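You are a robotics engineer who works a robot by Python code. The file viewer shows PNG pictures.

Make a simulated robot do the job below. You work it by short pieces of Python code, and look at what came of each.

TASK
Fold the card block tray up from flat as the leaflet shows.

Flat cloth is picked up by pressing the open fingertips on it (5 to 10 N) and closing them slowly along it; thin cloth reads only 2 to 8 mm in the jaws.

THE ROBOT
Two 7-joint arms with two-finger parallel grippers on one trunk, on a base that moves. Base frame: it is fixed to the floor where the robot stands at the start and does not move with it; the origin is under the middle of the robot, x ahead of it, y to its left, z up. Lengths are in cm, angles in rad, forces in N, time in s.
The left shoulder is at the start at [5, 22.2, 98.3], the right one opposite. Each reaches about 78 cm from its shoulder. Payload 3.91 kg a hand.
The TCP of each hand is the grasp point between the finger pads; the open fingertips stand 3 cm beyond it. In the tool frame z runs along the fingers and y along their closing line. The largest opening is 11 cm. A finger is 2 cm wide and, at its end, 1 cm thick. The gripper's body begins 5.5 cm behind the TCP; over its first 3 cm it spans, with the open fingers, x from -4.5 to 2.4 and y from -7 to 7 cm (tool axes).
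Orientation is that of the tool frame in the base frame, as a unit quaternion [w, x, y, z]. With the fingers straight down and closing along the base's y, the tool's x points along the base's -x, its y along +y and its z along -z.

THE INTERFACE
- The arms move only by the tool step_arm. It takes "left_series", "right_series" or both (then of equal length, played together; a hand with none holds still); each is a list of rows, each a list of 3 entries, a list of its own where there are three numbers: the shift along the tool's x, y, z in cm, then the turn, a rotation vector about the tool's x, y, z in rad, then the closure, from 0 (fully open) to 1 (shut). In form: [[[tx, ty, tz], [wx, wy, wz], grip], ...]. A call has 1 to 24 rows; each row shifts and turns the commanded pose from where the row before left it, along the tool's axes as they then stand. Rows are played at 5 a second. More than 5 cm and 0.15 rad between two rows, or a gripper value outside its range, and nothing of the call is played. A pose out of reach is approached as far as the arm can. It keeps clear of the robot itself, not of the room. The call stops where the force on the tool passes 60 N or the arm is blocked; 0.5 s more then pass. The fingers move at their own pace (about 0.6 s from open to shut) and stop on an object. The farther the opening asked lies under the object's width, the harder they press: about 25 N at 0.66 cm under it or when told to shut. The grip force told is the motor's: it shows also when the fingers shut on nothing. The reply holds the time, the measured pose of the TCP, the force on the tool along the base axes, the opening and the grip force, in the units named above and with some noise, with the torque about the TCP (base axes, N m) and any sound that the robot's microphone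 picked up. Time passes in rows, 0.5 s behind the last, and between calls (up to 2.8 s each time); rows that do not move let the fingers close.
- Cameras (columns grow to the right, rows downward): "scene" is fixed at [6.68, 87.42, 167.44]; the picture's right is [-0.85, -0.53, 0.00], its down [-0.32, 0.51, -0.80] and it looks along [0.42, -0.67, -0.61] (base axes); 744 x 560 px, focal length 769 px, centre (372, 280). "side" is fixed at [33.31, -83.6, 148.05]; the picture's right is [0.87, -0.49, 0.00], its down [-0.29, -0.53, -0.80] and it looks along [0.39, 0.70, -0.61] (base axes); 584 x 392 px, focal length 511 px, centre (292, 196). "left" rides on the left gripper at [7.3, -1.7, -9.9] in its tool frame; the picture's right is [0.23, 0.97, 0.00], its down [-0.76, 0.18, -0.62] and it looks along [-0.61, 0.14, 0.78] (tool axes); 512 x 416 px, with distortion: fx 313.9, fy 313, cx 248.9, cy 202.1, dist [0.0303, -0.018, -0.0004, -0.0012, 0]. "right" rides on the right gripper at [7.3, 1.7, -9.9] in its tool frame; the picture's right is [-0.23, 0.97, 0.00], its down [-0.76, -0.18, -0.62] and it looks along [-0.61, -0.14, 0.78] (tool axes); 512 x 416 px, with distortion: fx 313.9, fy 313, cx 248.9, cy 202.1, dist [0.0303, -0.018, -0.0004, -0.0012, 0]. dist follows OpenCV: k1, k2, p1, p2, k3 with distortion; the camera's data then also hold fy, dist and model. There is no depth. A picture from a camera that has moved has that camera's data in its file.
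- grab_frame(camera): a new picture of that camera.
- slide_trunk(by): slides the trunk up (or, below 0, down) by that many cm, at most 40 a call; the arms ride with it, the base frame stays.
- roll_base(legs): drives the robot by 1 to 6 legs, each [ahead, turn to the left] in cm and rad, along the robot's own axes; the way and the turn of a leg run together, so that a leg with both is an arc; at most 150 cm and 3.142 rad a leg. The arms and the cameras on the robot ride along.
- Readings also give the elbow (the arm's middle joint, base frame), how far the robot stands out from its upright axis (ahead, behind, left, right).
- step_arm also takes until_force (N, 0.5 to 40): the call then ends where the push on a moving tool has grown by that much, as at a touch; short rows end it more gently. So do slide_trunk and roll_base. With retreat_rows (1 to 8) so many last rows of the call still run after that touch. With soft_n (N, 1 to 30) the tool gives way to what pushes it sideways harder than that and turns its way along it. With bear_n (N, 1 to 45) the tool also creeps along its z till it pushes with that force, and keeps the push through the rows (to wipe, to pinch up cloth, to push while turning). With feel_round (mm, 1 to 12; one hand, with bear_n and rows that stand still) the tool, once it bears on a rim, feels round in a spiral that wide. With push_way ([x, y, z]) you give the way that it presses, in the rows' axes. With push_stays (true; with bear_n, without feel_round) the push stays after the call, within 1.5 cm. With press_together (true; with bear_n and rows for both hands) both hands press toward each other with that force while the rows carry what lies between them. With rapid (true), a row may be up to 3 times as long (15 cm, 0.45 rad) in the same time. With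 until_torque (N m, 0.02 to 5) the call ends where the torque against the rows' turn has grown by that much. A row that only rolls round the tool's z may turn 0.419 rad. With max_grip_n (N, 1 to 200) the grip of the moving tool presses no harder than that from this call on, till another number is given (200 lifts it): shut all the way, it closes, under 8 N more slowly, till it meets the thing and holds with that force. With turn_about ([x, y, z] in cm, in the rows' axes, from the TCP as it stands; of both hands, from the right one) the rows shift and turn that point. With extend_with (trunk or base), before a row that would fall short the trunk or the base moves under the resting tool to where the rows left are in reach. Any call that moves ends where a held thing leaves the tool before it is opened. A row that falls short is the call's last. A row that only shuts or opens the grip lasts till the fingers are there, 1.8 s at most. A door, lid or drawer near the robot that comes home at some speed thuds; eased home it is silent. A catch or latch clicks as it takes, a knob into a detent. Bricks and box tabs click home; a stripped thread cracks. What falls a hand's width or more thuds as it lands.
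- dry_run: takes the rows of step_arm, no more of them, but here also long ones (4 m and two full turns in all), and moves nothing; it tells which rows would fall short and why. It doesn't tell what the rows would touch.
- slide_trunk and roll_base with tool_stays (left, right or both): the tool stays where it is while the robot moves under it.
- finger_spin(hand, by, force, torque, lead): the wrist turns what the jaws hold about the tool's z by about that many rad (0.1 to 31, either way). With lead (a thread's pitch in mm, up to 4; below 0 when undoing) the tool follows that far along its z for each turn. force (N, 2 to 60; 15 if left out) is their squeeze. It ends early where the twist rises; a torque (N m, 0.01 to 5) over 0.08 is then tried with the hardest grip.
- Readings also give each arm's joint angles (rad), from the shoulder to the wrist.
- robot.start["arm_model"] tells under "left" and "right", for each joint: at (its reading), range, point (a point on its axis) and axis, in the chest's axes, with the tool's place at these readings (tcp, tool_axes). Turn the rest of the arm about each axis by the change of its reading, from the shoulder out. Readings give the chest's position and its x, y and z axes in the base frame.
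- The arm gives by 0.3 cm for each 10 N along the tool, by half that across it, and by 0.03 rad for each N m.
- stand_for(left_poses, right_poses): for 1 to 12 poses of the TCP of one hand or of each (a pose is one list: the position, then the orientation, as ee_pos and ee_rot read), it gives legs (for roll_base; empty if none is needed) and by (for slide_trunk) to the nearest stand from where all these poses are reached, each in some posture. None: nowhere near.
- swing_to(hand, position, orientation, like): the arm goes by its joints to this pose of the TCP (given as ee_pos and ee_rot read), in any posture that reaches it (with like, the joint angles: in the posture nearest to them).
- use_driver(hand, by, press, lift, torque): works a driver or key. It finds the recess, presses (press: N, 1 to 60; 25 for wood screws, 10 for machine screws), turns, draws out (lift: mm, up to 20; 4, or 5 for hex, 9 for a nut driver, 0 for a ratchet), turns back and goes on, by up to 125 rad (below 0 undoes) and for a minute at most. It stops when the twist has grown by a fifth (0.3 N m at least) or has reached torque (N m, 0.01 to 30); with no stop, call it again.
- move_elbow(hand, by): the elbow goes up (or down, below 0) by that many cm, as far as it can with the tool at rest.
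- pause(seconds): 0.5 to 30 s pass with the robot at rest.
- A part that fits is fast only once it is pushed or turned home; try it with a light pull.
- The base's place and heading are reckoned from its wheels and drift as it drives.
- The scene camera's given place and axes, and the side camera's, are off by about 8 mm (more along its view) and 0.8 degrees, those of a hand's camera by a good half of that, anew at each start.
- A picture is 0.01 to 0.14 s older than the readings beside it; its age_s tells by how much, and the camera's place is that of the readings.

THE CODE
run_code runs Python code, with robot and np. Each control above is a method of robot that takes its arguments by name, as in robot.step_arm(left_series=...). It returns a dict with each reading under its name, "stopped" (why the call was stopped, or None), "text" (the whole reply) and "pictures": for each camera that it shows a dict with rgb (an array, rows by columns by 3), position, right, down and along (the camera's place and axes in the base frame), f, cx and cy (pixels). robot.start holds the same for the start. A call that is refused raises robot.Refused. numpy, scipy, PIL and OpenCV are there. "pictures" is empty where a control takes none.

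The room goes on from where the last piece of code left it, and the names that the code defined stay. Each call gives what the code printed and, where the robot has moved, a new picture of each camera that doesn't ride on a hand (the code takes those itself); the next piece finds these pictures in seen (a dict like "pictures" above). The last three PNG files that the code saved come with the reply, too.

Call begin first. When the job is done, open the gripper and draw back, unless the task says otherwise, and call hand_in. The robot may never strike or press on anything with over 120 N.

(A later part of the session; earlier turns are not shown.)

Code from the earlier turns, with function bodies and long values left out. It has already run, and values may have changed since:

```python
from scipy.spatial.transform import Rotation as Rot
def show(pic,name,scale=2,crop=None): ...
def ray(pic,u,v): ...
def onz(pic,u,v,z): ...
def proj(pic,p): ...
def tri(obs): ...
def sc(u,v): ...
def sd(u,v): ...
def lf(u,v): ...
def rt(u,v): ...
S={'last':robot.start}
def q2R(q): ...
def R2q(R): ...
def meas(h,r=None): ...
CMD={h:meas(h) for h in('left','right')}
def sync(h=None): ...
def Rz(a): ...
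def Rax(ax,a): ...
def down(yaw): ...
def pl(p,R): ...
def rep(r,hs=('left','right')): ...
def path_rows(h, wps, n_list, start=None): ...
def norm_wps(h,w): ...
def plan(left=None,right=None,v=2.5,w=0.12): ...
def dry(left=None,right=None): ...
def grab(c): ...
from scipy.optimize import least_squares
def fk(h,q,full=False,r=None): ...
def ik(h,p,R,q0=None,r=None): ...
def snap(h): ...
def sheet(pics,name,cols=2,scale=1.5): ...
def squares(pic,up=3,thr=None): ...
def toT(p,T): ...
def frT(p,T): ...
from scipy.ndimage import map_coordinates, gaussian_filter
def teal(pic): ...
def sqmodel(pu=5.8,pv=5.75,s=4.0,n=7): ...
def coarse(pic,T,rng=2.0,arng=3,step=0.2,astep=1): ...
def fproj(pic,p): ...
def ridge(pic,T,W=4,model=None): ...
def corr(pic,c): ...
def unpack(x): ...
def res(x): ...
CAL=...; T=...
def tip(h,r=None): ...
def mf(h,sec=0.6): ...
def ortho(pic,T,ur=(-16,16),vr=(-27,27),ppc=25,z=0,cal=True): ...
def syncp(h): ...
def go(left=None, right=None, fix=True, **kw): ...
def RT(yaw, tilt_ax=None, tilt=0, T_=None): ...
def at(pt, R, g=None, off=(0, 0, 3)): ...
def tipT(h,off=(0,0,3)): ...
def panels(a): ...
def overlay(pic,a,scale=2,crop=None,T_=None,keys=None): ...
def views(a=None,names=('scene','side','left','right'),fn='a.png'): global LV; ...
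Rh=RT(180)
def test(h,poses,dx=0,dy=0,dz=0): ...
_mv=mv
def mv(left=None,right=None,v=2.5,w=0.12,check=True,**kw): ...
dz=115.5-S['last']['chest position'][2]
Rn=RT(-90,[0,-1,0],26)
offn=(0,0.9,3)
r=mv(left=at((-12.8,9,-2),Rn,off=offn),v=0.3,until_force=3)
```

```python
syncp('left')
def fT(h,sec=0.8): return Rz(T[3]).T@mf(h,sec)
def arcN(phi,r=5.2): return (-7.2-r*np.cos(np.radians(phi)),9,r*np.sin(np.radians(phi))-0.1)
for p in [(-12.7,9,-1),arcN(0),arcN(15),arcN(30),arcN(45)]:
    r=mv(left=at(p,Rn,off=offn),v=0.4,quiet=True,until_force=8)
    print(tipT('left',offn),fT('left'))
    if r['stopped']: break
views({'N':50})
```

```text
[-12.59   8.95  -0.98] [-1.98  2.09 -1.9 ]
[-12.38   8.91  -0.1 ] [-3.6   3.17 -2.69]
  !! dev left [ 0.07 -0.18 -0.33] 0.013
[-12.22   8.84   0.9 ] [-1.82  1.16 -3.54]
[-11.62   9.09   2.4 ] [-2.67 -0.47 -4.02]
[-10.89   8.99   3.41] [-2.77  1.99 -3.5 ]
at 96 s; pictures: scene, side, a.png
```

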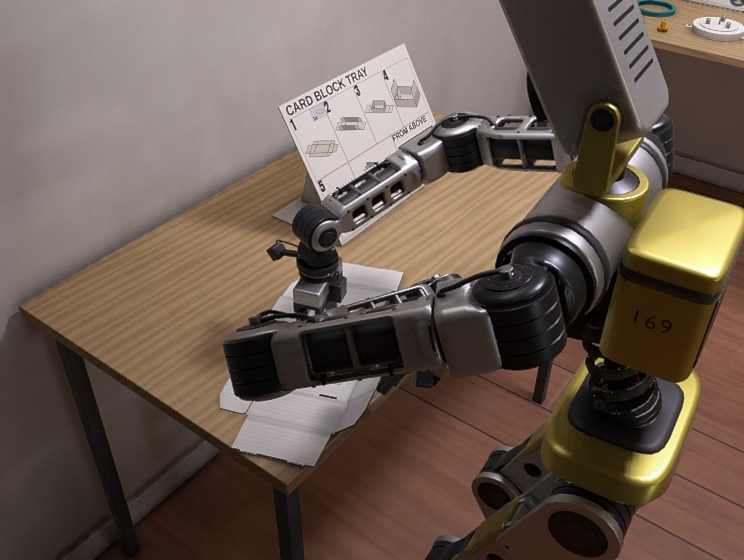

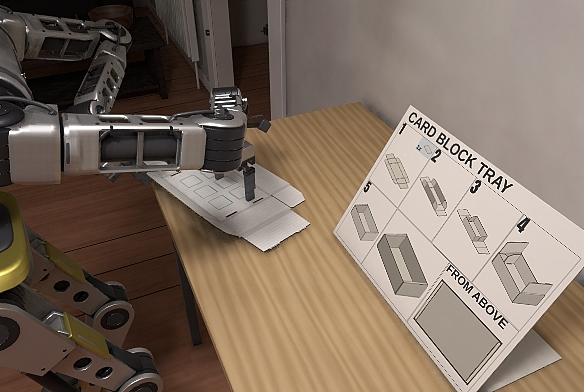

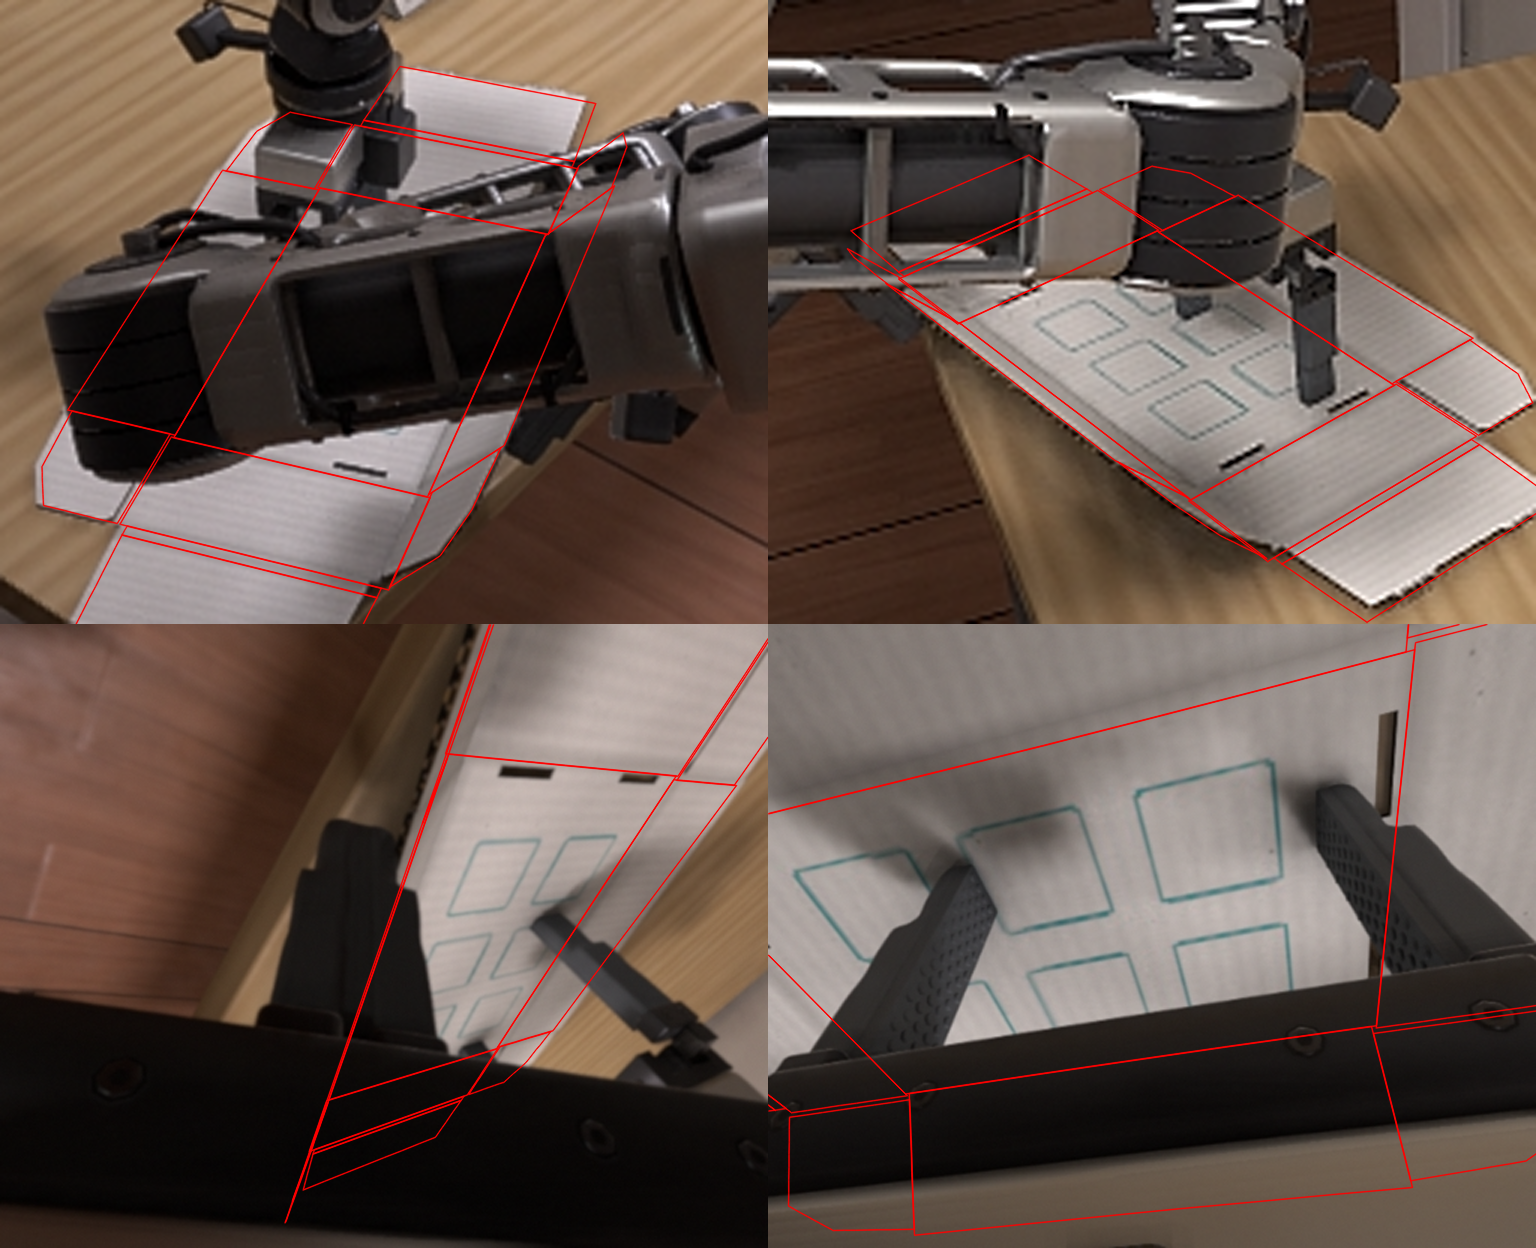

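```python
print(fT('right'),tipT('right'))
for ph in [60,75,90,105,95,85,75,65,55]:
    r=mv(left=at(arcN(ph),Rn,off=offn),v=0.5,quiet=True,until_force=9)
    print(ph,tipT('left',offn),fT('left'),Rz(T[3]).T@np.array(S['last']['right_mean force']))
    if ph==105: views({'N':105},fn='b.png')
    if r['stopped']: break
views({'N':70})
```

```text
[ 2.29 -1.68 13.33] [ 3.17 -3.27  0.16]
  !! dev left [ 0.09  0.   -0.3 ] 0.012
60 [-9.73  9.    4.09] [-3.39  1.66 -3.14] [ 2.55 -1.55 12.16]
75 [-8.6   9.04  4.73] [-4.33  3.17 -2.7 ] [ 2.51 -1.69 11.27]
90 [-7.17  9.07  4.86] [-4.56  1.83 -2.67] [ 2.97 -0.79 10.4 ]
105 [-5.77  8.96  4.89] [-4.17  2.99 -1.79] [ 3.34 -1.12  9.67]
95 [-6.72  8.89  5.09] [-2.24  1.43 -0.99] [ 3.09 -0.9   9.86]
85 [-7.43  8.85  4.99] [-1.37  0.31 -0.91] [ 3.36 -0.9  10.06]
75 [-8.38  8.83  5.01] [-0.47 -0.27 -0.21] [ 3.13 -0.77 10.  ]
65 [-9.18  8.97  4.77] [-0.18 -0.11  0.02] [ 2.62 -0.79 10.34]
55 [-10.12   8.84   4.25] [0.28 0.01 0.09] [ 2.59 -0.69 10.13]
at 112 s; pictures: scene, side, b.png, a.png
```

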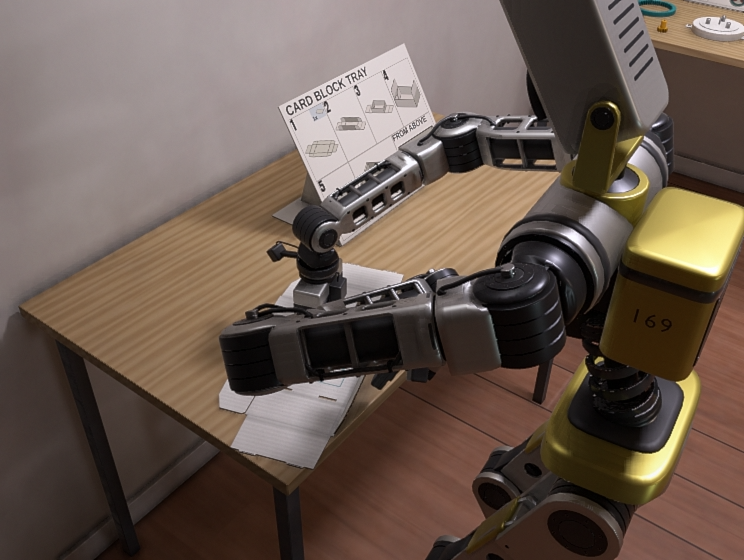

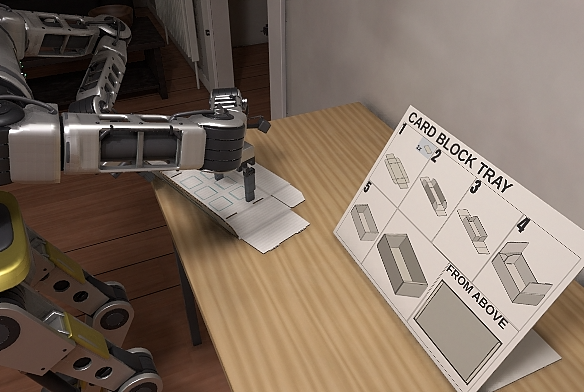

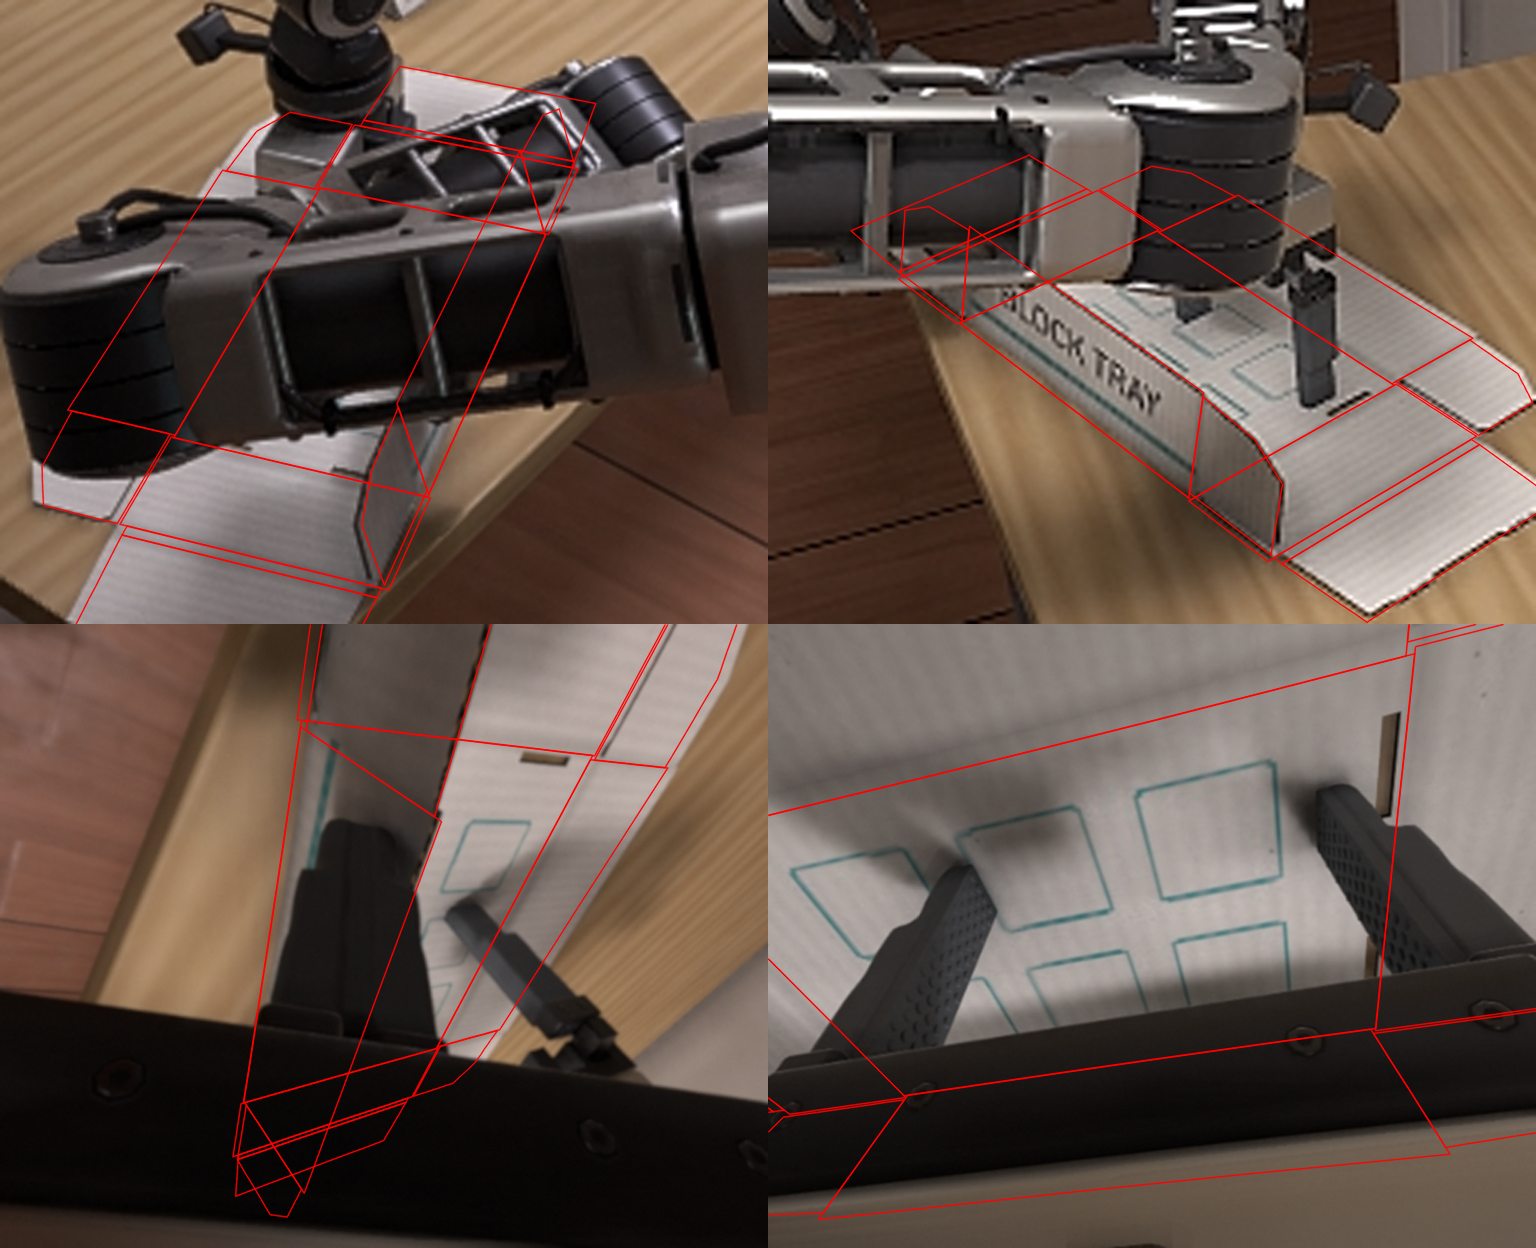

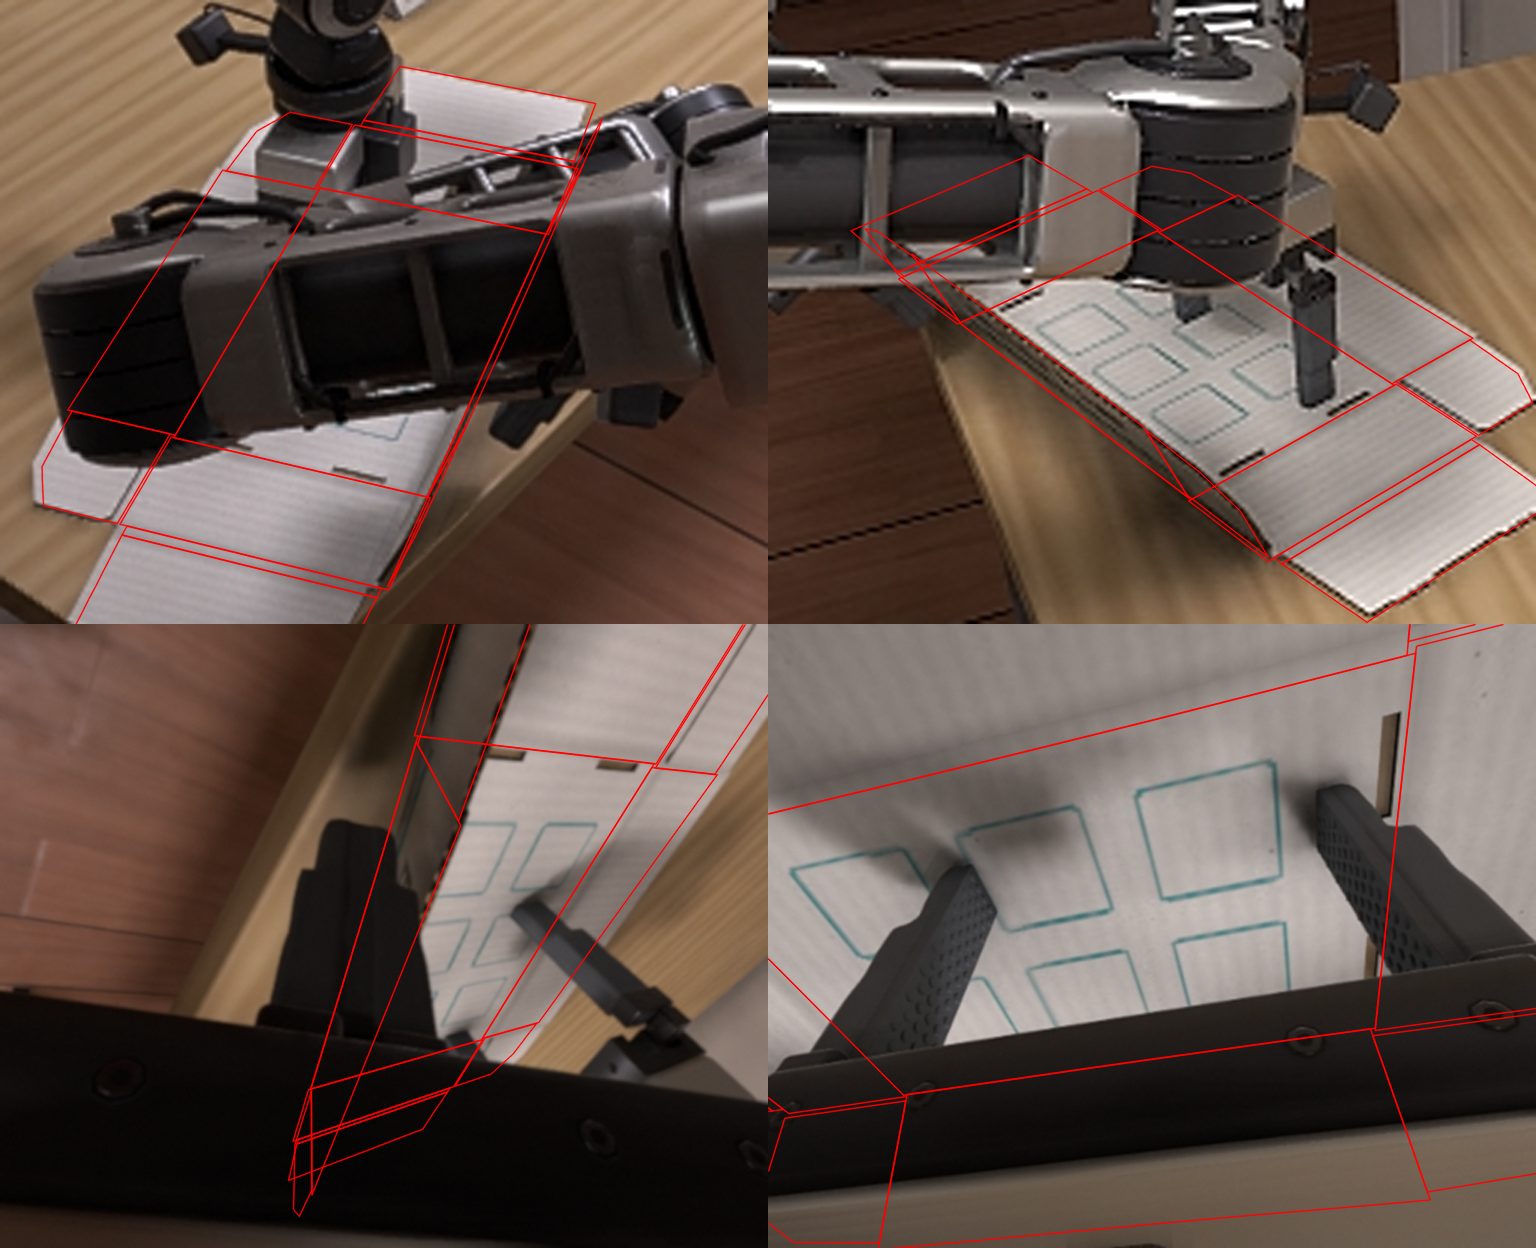

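```python
G=(5.79,5.71,3.94)
def locate(pics,T_=None,rng=1.2,arng=4,full=False,verbose=True):
    T_=(T if T_ is None else T_).copy();pcs=[corr(p,CAL[p['cam']]) for p in pics]
    ds=[gaussian_filter(teal(p),1.5) for p in pcs];X,E=sqmodel(*G,n=3);best=(-1,None)
    g=np.arange(-rng,rng+1e-6,0.1 if rng<=1.5 else 0.2);GG=np.stack(np.meshgrid(g,g),-1).reshape(-1,2);GG=np.c_[GG,np.zeros(len(GG))]
    for a in np.arange(-arng,arng+1e-6,1):
        W=(frT(X,T_+[0,0,0,a])[None]+GG[:,None]).reshape(-1,3);s=0
        for p,d in zip(pcs,ds):
            uv=fproj(p,W);s=s+map_coordinates(d,[uv[:,1],uv[:,0]],order=1).reshape(len(GG),-1).mean(1)
        i=s.argmax()
        if s[i]>best[0]: best=(s[i],T_+np.r_[GG[i],a])
    T_=best[1];M=sqmodel(*G)
    for it in range(2):
        ms=[ridge(p,T_,W=6 if 'dist' in p else 2.5,model=M) for p in pcs]
        def f(x):
            Tt=T_+[x[0],x[1],0,x[2]]
            return np.concatenate([((fproj(p,frT(M[0][i],Tt))-m)*n).sum(1) for p,(i,m,n) in zip(pcs,ms)])
        s=least_squares(f,np.zeros(3),loss='soft_l1');T_=T_+[s.x[0],s.x[1],0,s.x[2]]
    if verbose: print('T',T_,'n',[len(m[0]) for m in ms],'rms %.2f'%np.sqrt(np.mean(s.fun**2)))
    return T_
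print(locate([LV['left']]),locate([LV['right']]))
T=locate([LV['left'],LV['right']])
Rn=CMD['left'][1]
mv(right=(CMD['right'][0]+[0,0,-0.3],),quiet=True)
for ph in [80,100,112,124,110,95,80,65]:
    r=mv(left=at(arcN(ph),Rn,off=offn),v=0.5,quiet=True,until_force=10)
    print(ph,tipT('left',offn),fT('left'),Rz(T[3]).T@np.array(S['last']['right_mean force']))
    if ph==124: views({'N':122},fn='b.png')
    if r['stopped']: break
views({'N':90})
```

```text
T [63.95  9.22 78.27 15.7 ] n [83] rms 0.63
T [63.69  9.11 78.27 15.15] n [105] rms 0.87
[63.95  9.22 78.27 15.7 ] [63.69  9.11 78.27 15.15]
T [63.72  9.13 78.27 14.94] n [83, 105] rms 1.18
  !! dev right [0.21 0.08 0.99] 0.012
80 [-8.15  8.81  5.05] [-1.63  1.06 -1.51] [ 0.65 -3.16 17.82]
100 [-6.48  8.95  5.05] [-3.81 -1.32 -0.59] [ 0.87 -2.66 16.88]
112 [-5.34  8.86  4.91] [-3.95 -2.89 -0.04] [ 1.52 -2.51 17.13]
124 [-4.49  8.92  4.37] [-4.23 -0.46  1.13] [ 1.64 -2.36 17.19]
110 [-5.24  8.95  4.89] [-1.83 -0.06 -0.57] [ 1.21 -2.41 17.27]
95 [-6.58  9.01  5.2 ] [-1.44  0.83  1.03] [ 1.09 -2.1  17.18]
  !! dev left [ 0.33 -0.04 -0.03] 0.007
80 [-7.79  8.89  4.99] [-0.19 -0.01 -0.08] [ 0.88 -2.11 17.21]
65 [-9.16  8.88  4.69] [-0.12 -0.12  0.17] [ 0.7  -1.97 17.08]
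at 128 s; pictures: scene, side, b.png, a.png
```

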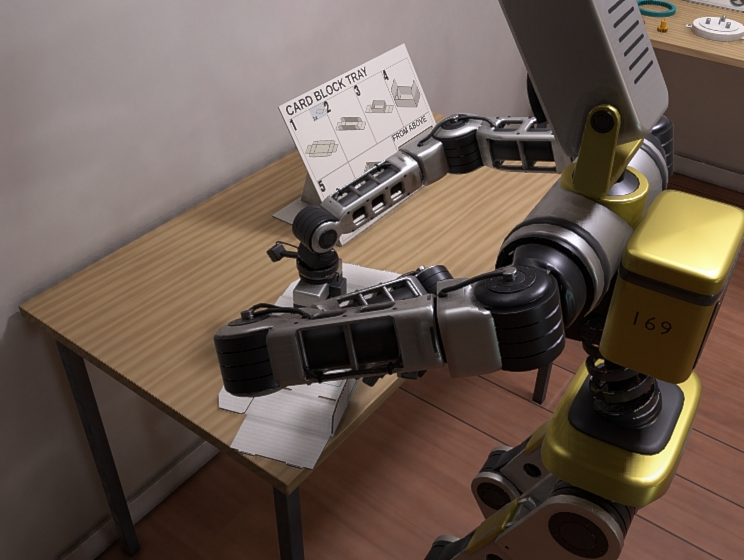

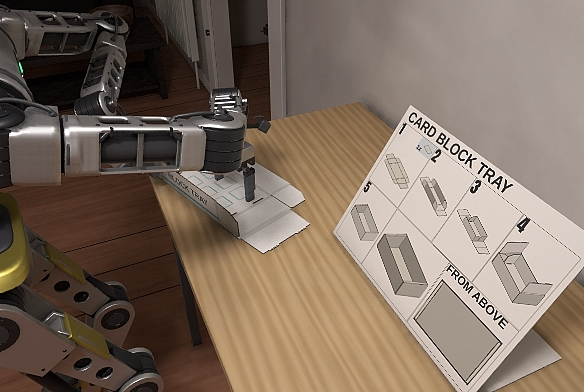

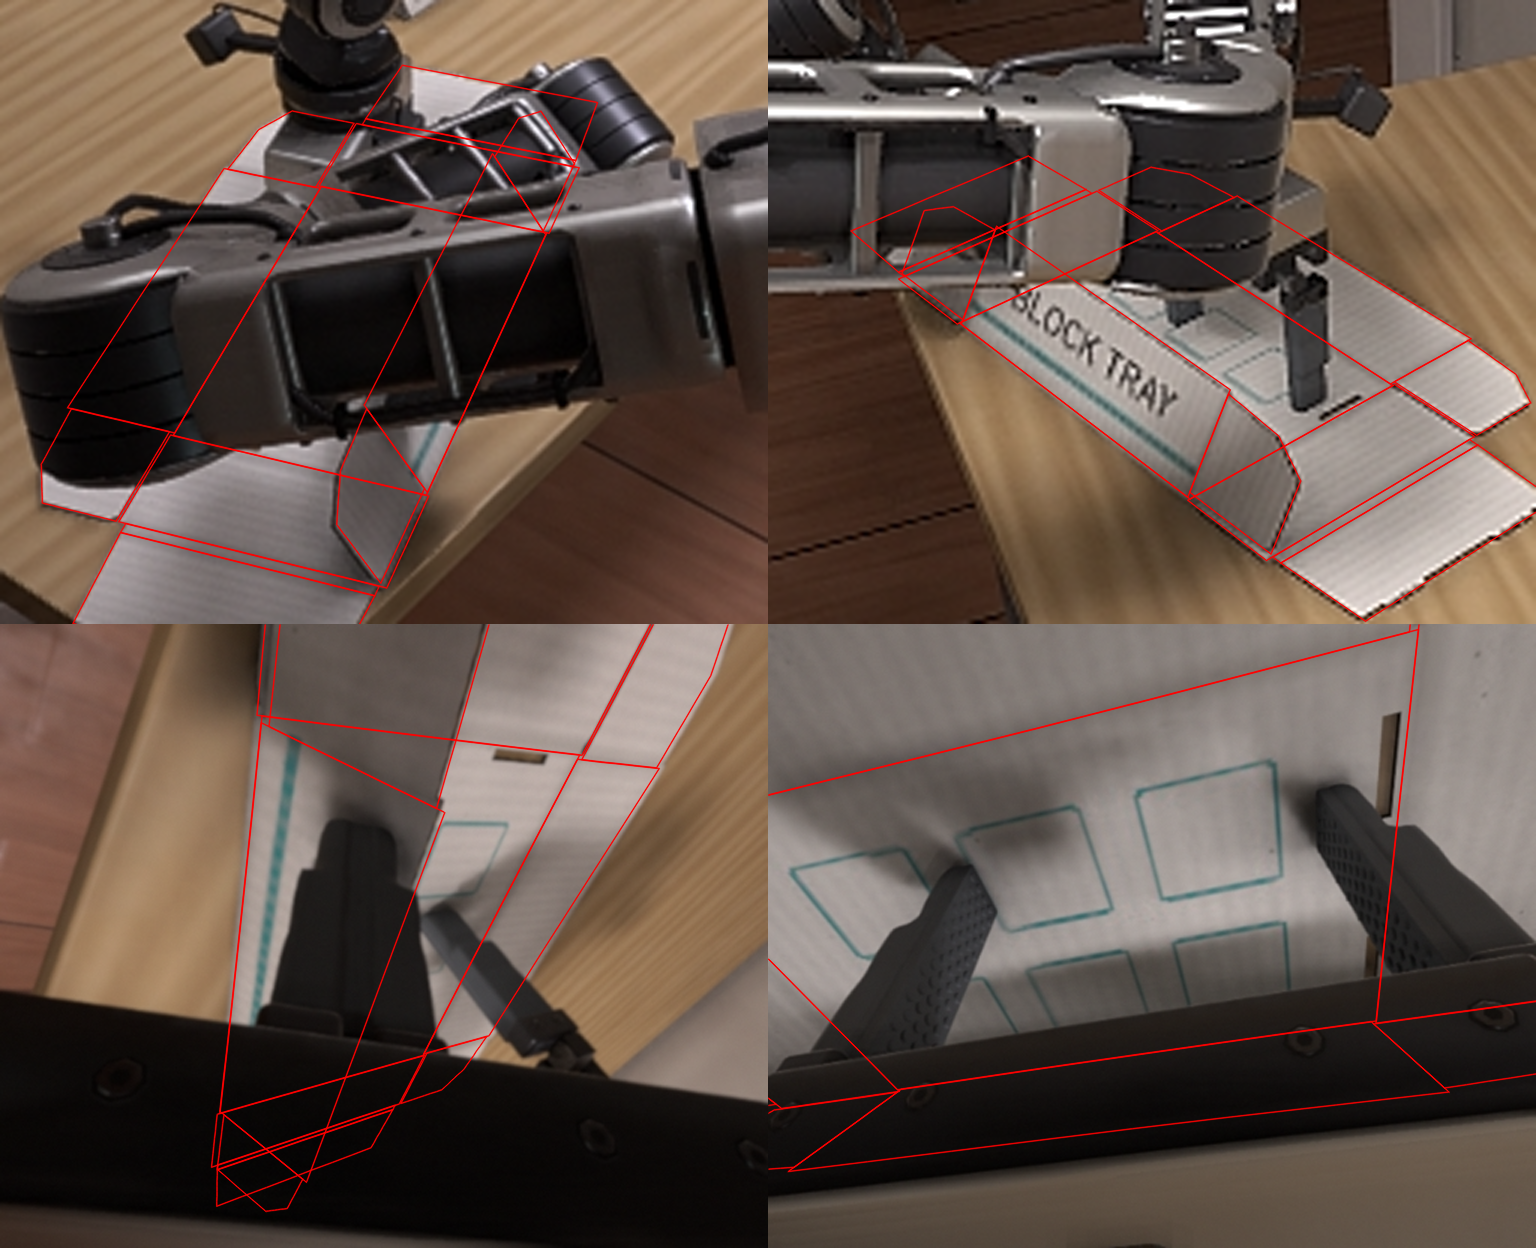

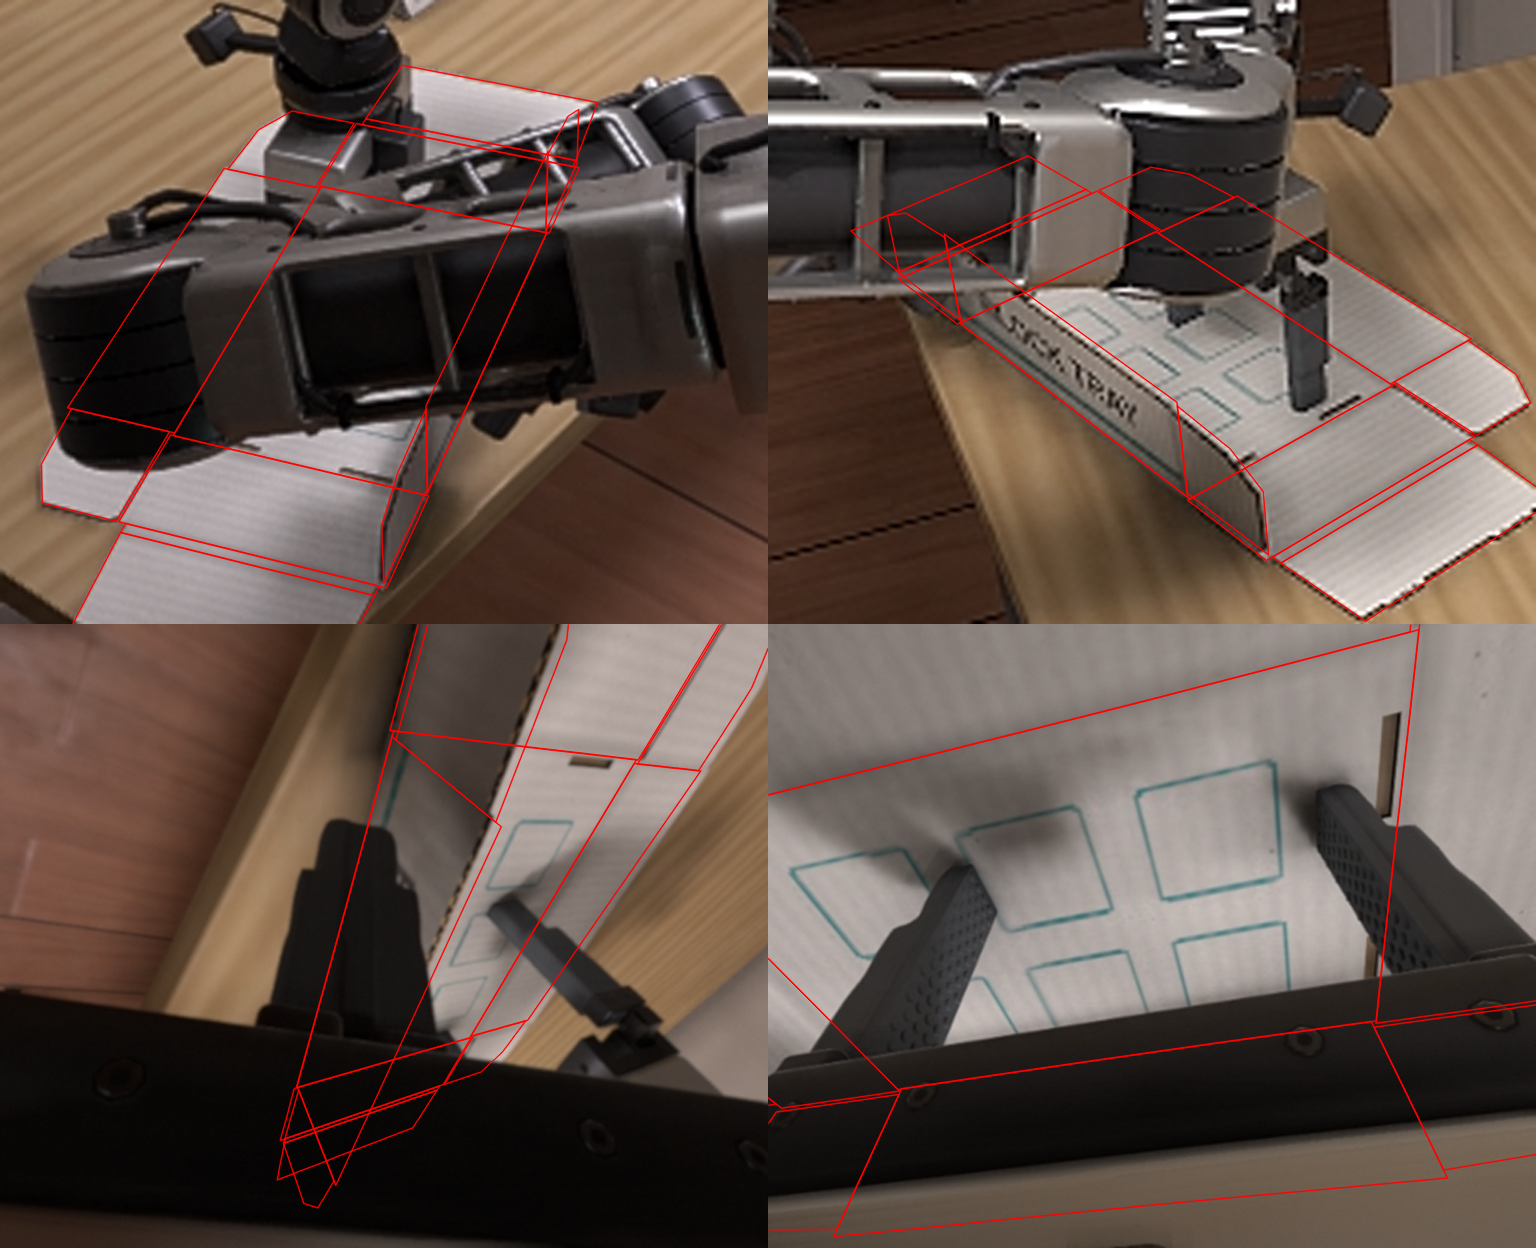

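```python
go(left=[at((-10,10,9),Rn,off=offn),at((4,13,10),RT(-90))])
go(right=at((3,-3.5,1.5),Rh))
L_=snap('left');R_=snap('right');T=locate([L_,R_])
Rh=RT(180)
go(right=at((1,-3.5,0.5),Rh))
mv(right=at((1,-3.5,-1.0),Rh),v=0.4,hold=3)
Rf=RT(-90,[0,1,0],3);print(Rz(T[3]).T@Rf)
def gw(w): return 1-w/11.0
offf=(0,4.0,3)
go(left=at((14.3,9,3),Rf,gw(8),off=offf),hold=2)
go(left=at((14.3,9,0.5),Rf,off=offf))
r=mv(left=at((14.3,9,-0.8),Rf,off=offf),v=0.1,until_force=2)
print(tipT('left',offf),fT('left'))
views({'N':85})
```

```text
T [63.75  9.23 78.27 15.2 ] n [96, 133] rms 0.42
  !! dev right [-0.09 -0.05  1.09] 0.004
t 134.9 stop=None
  r p[65.54  6.06 81.36] F[-1.1 -5.1 24.9] M[-0.08  0.08  0.02] w10.48 gf0.9
  >> left_mean force: [0.24, -0.18, 0.11]
  >> right_mean force: [-1.29, -5.81, 23.36]
  >> right joints allow a turn about the tool's z of: [5.76, -0.873]
[[-0.    1.   -0.05]
 [ 1.    0.   -0.  ]
 [ 0.   -0.05 -1.  ]]
t 140.3 stop=stopped in row 8 (left hand): the force on the tool changed by as much as was asked; the commanded pose now lies on the row's line, as far along as the tool got
  l p[71.69 20.54 81.37] F[-1.1 -1.1  2.1] M[ 0.03 -0.03  0.03] w7.99 gf0.1
  >> left joints allow a turn about the tool's z of: [2.443, -3.491]
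  >> stopped in row 8 (left hand): the force on the tool changed by as much as was asked; the commanded pose now lies on the row's line, as far along as the tool got
[14.48  8.85 -0.09] [-1.11  0.11  1.84]
at 141 s; pictures: scene, side, a.png
```

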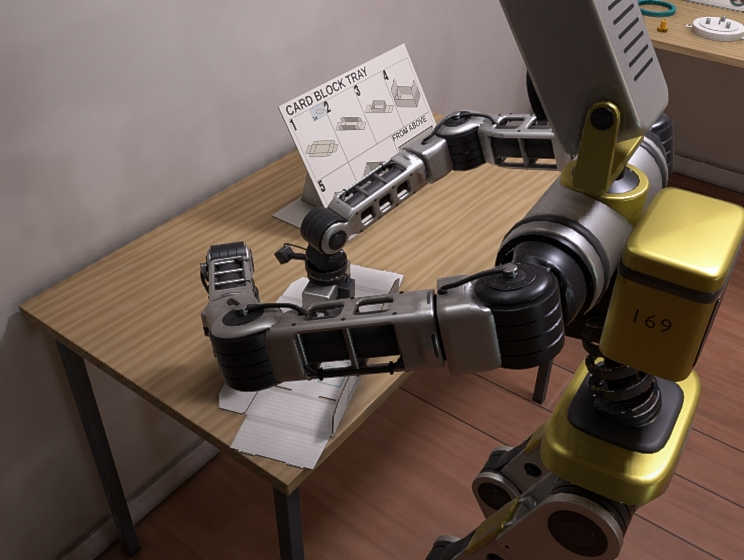

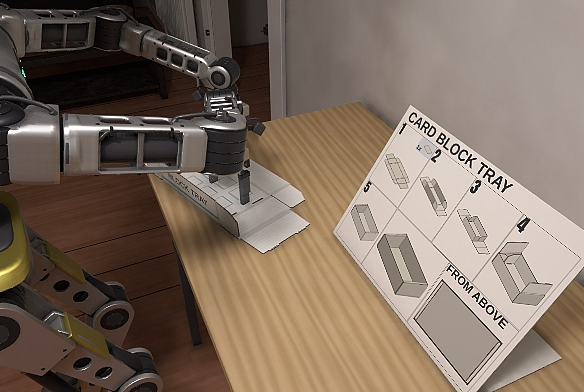

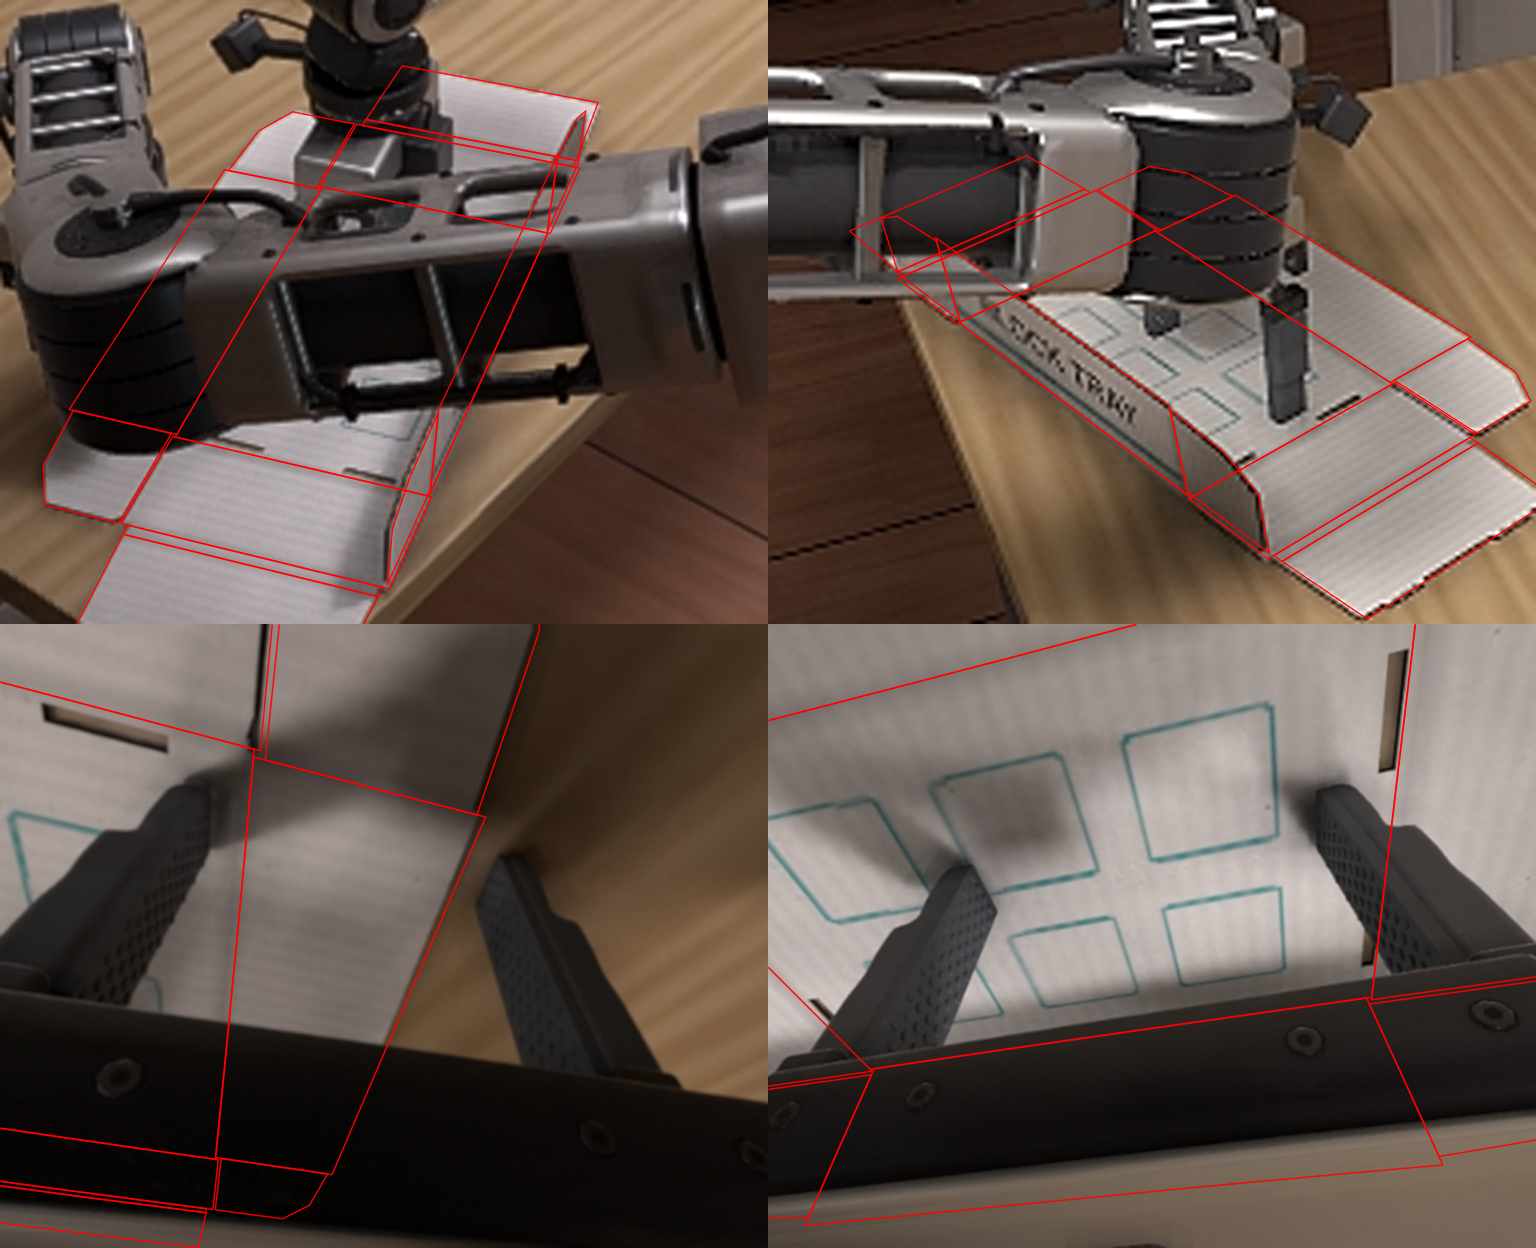

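```python
def shiftT(h,d): return (CMD[h][0]+Rz(T[3])@np.array(d,float),)
r=mv(left=shiftT('left',[-1.4,0,0.02]),v=0.08,until_force=6)
print(tipT('left',offf),fT('left'))
views({'N':85},names=('left','right'))
```

```text
t 145.1 stop=None
  l p[70.27 20.27 81.26] F[2.1 0.8 0.2] M[ 0.05 -0.08  0.01] w8.03 gf1.7
  >> left joints allow a turn about the tool's z of: [2.443, -3.491]
[13.04  8.96 -0.19] [2.19 1.12 0.03]
at 146 s; pictures: scene, side, a.png
```

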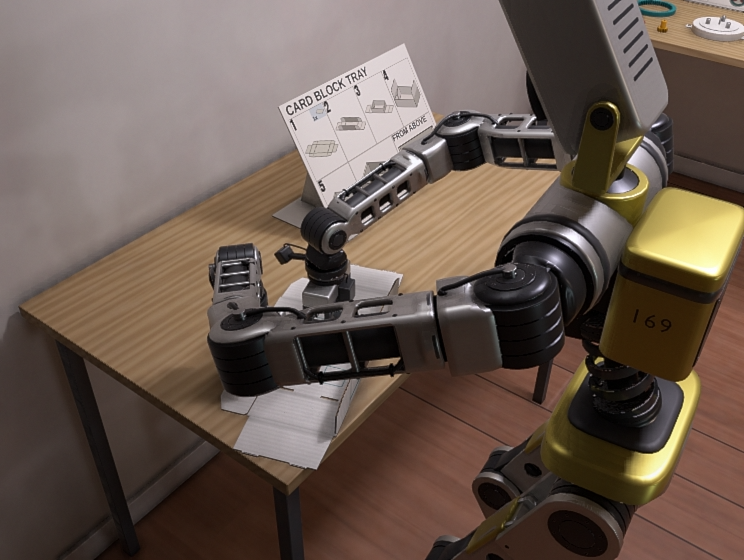

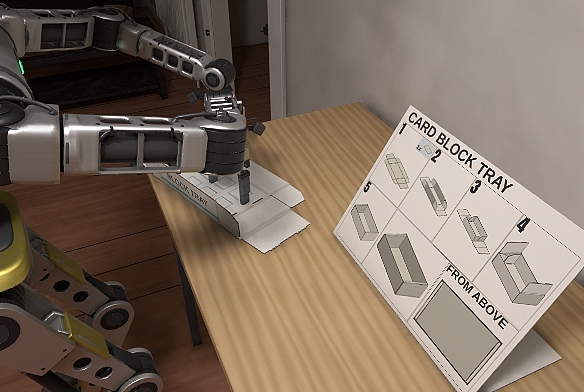

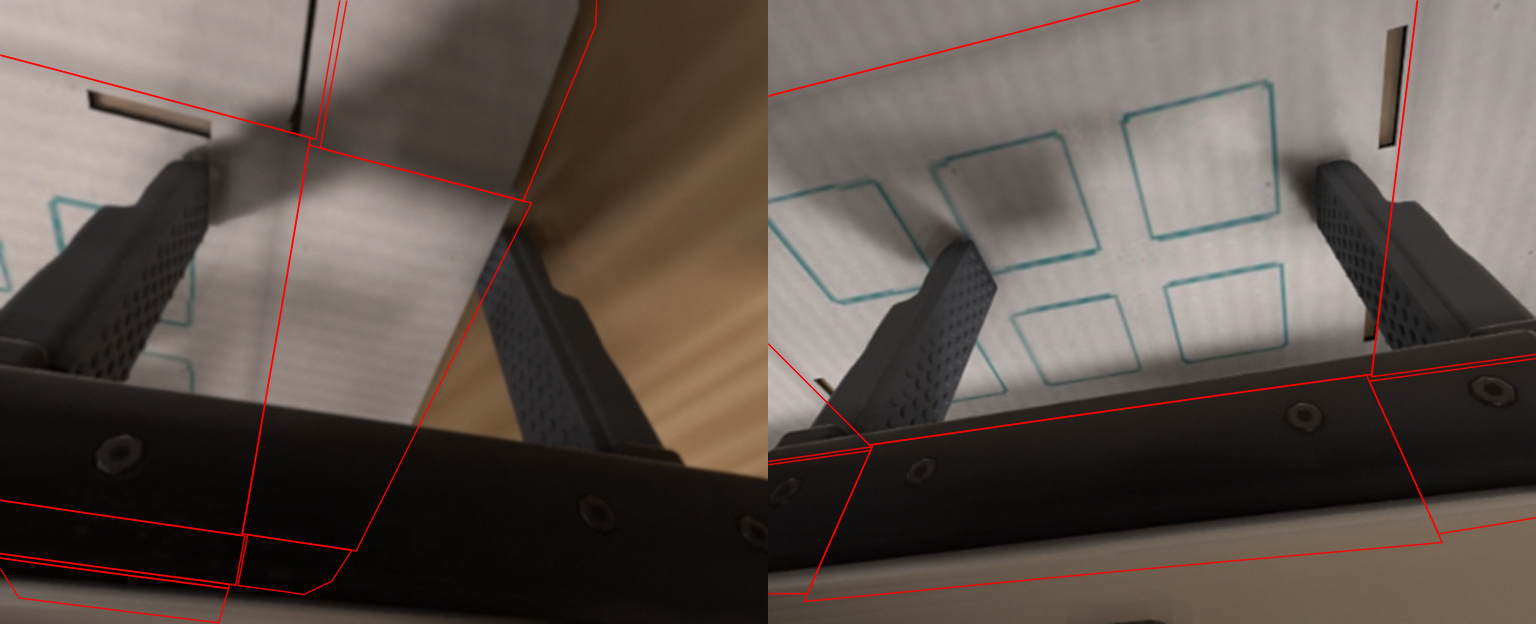

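```python
def st():
    r=robot.pause(seconds=0.8);S['last']=r
    for h in('left','right'):
        p,R=meas(h);print(' ',h,'tip',tipT(h),'F',Rz(T[3]).T@np.array(r[h+'_mean force']),'M',Rz(T[3]).T@np.array(r[h+'_moment']),'dev',Rz(T[3]).T@(p-CMD[h][0]),np.degrees(Rz(T[3]).T@Rot.from_matrix(R@CMD[h][1].T).as_rotvec()),'w',r[h+'_grip_width'])
st()
for i in range(3):
    r=mv(left=shiftT('left',[-0.25,0,-0.02]),v=0.1,until_force=5,quiet=True);st()
views({'N':85},names=('left','right'))
```

```text
left tip [ 9.03  8.95 -0.01] F [ 2.11  1.34 -0.26] M [ 0.02 -0.04  0.03] dev [-0.06  0.12 -0.13] [-0.09 -0.07  0.  ] w 8.03
  right tip [ 0.96 -3.47 -0.1 ] F [-0.98 -0.25  3.79] M [-0.03  0.05  0.09] dev [-0.04  0.03  0.9 ] [ 0.   -0.    0.32] w 10.48
  left tip [ 8.81  8.91 -0.06] F [ 2.7   1.25 -0.04] M [ 0.04 -0.07  0.06] dev [-0.03  0.08 -0.16] [-0.09 -0.07  0.  ] w 8.04
  right tip [ 0.98 -3.5   0.07] F [-1.35 -0.65  4.03] M [-0.03  0.05  0.06] dev [-0.01  0.    1.07] [0.02 0.11 0.2 ] w 10.49
  left tip [ 8.7   8.91 -0.05] F [2.41 1.49 0.63] M [ 0.02 -0.1   0.06] dev [ 0.11  0.08 -0.13] [-0.18 -0.14  0.16] w 8.04
  right tip [ 0.98 -3.51  0.07] F [-1.76 -0.72  3.98] M [-0.02  0.04  0.04] dev [-0.02 -0.01  1.07] [0.02 0.11 0.2 ] w 10.48
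  left tip [ 8.42  9.01 -0.04] F [1.99 0.92 0.1 ] M [ 0.03 -0.09  0.08] dev [ 0.08  0.18 -0.1 ] [-0.08 -0.07  0.32] w 8.03
  right tip [ 0.99 -3.5   0.07] F [-1.68 -0.5   3.86] M [-0.03  0.04  0.02] dev [-0.01  0.    1.07] [ 0.  -0.   0.2] w 10.48
at 152 s; pictures: scene, side, a.png
```

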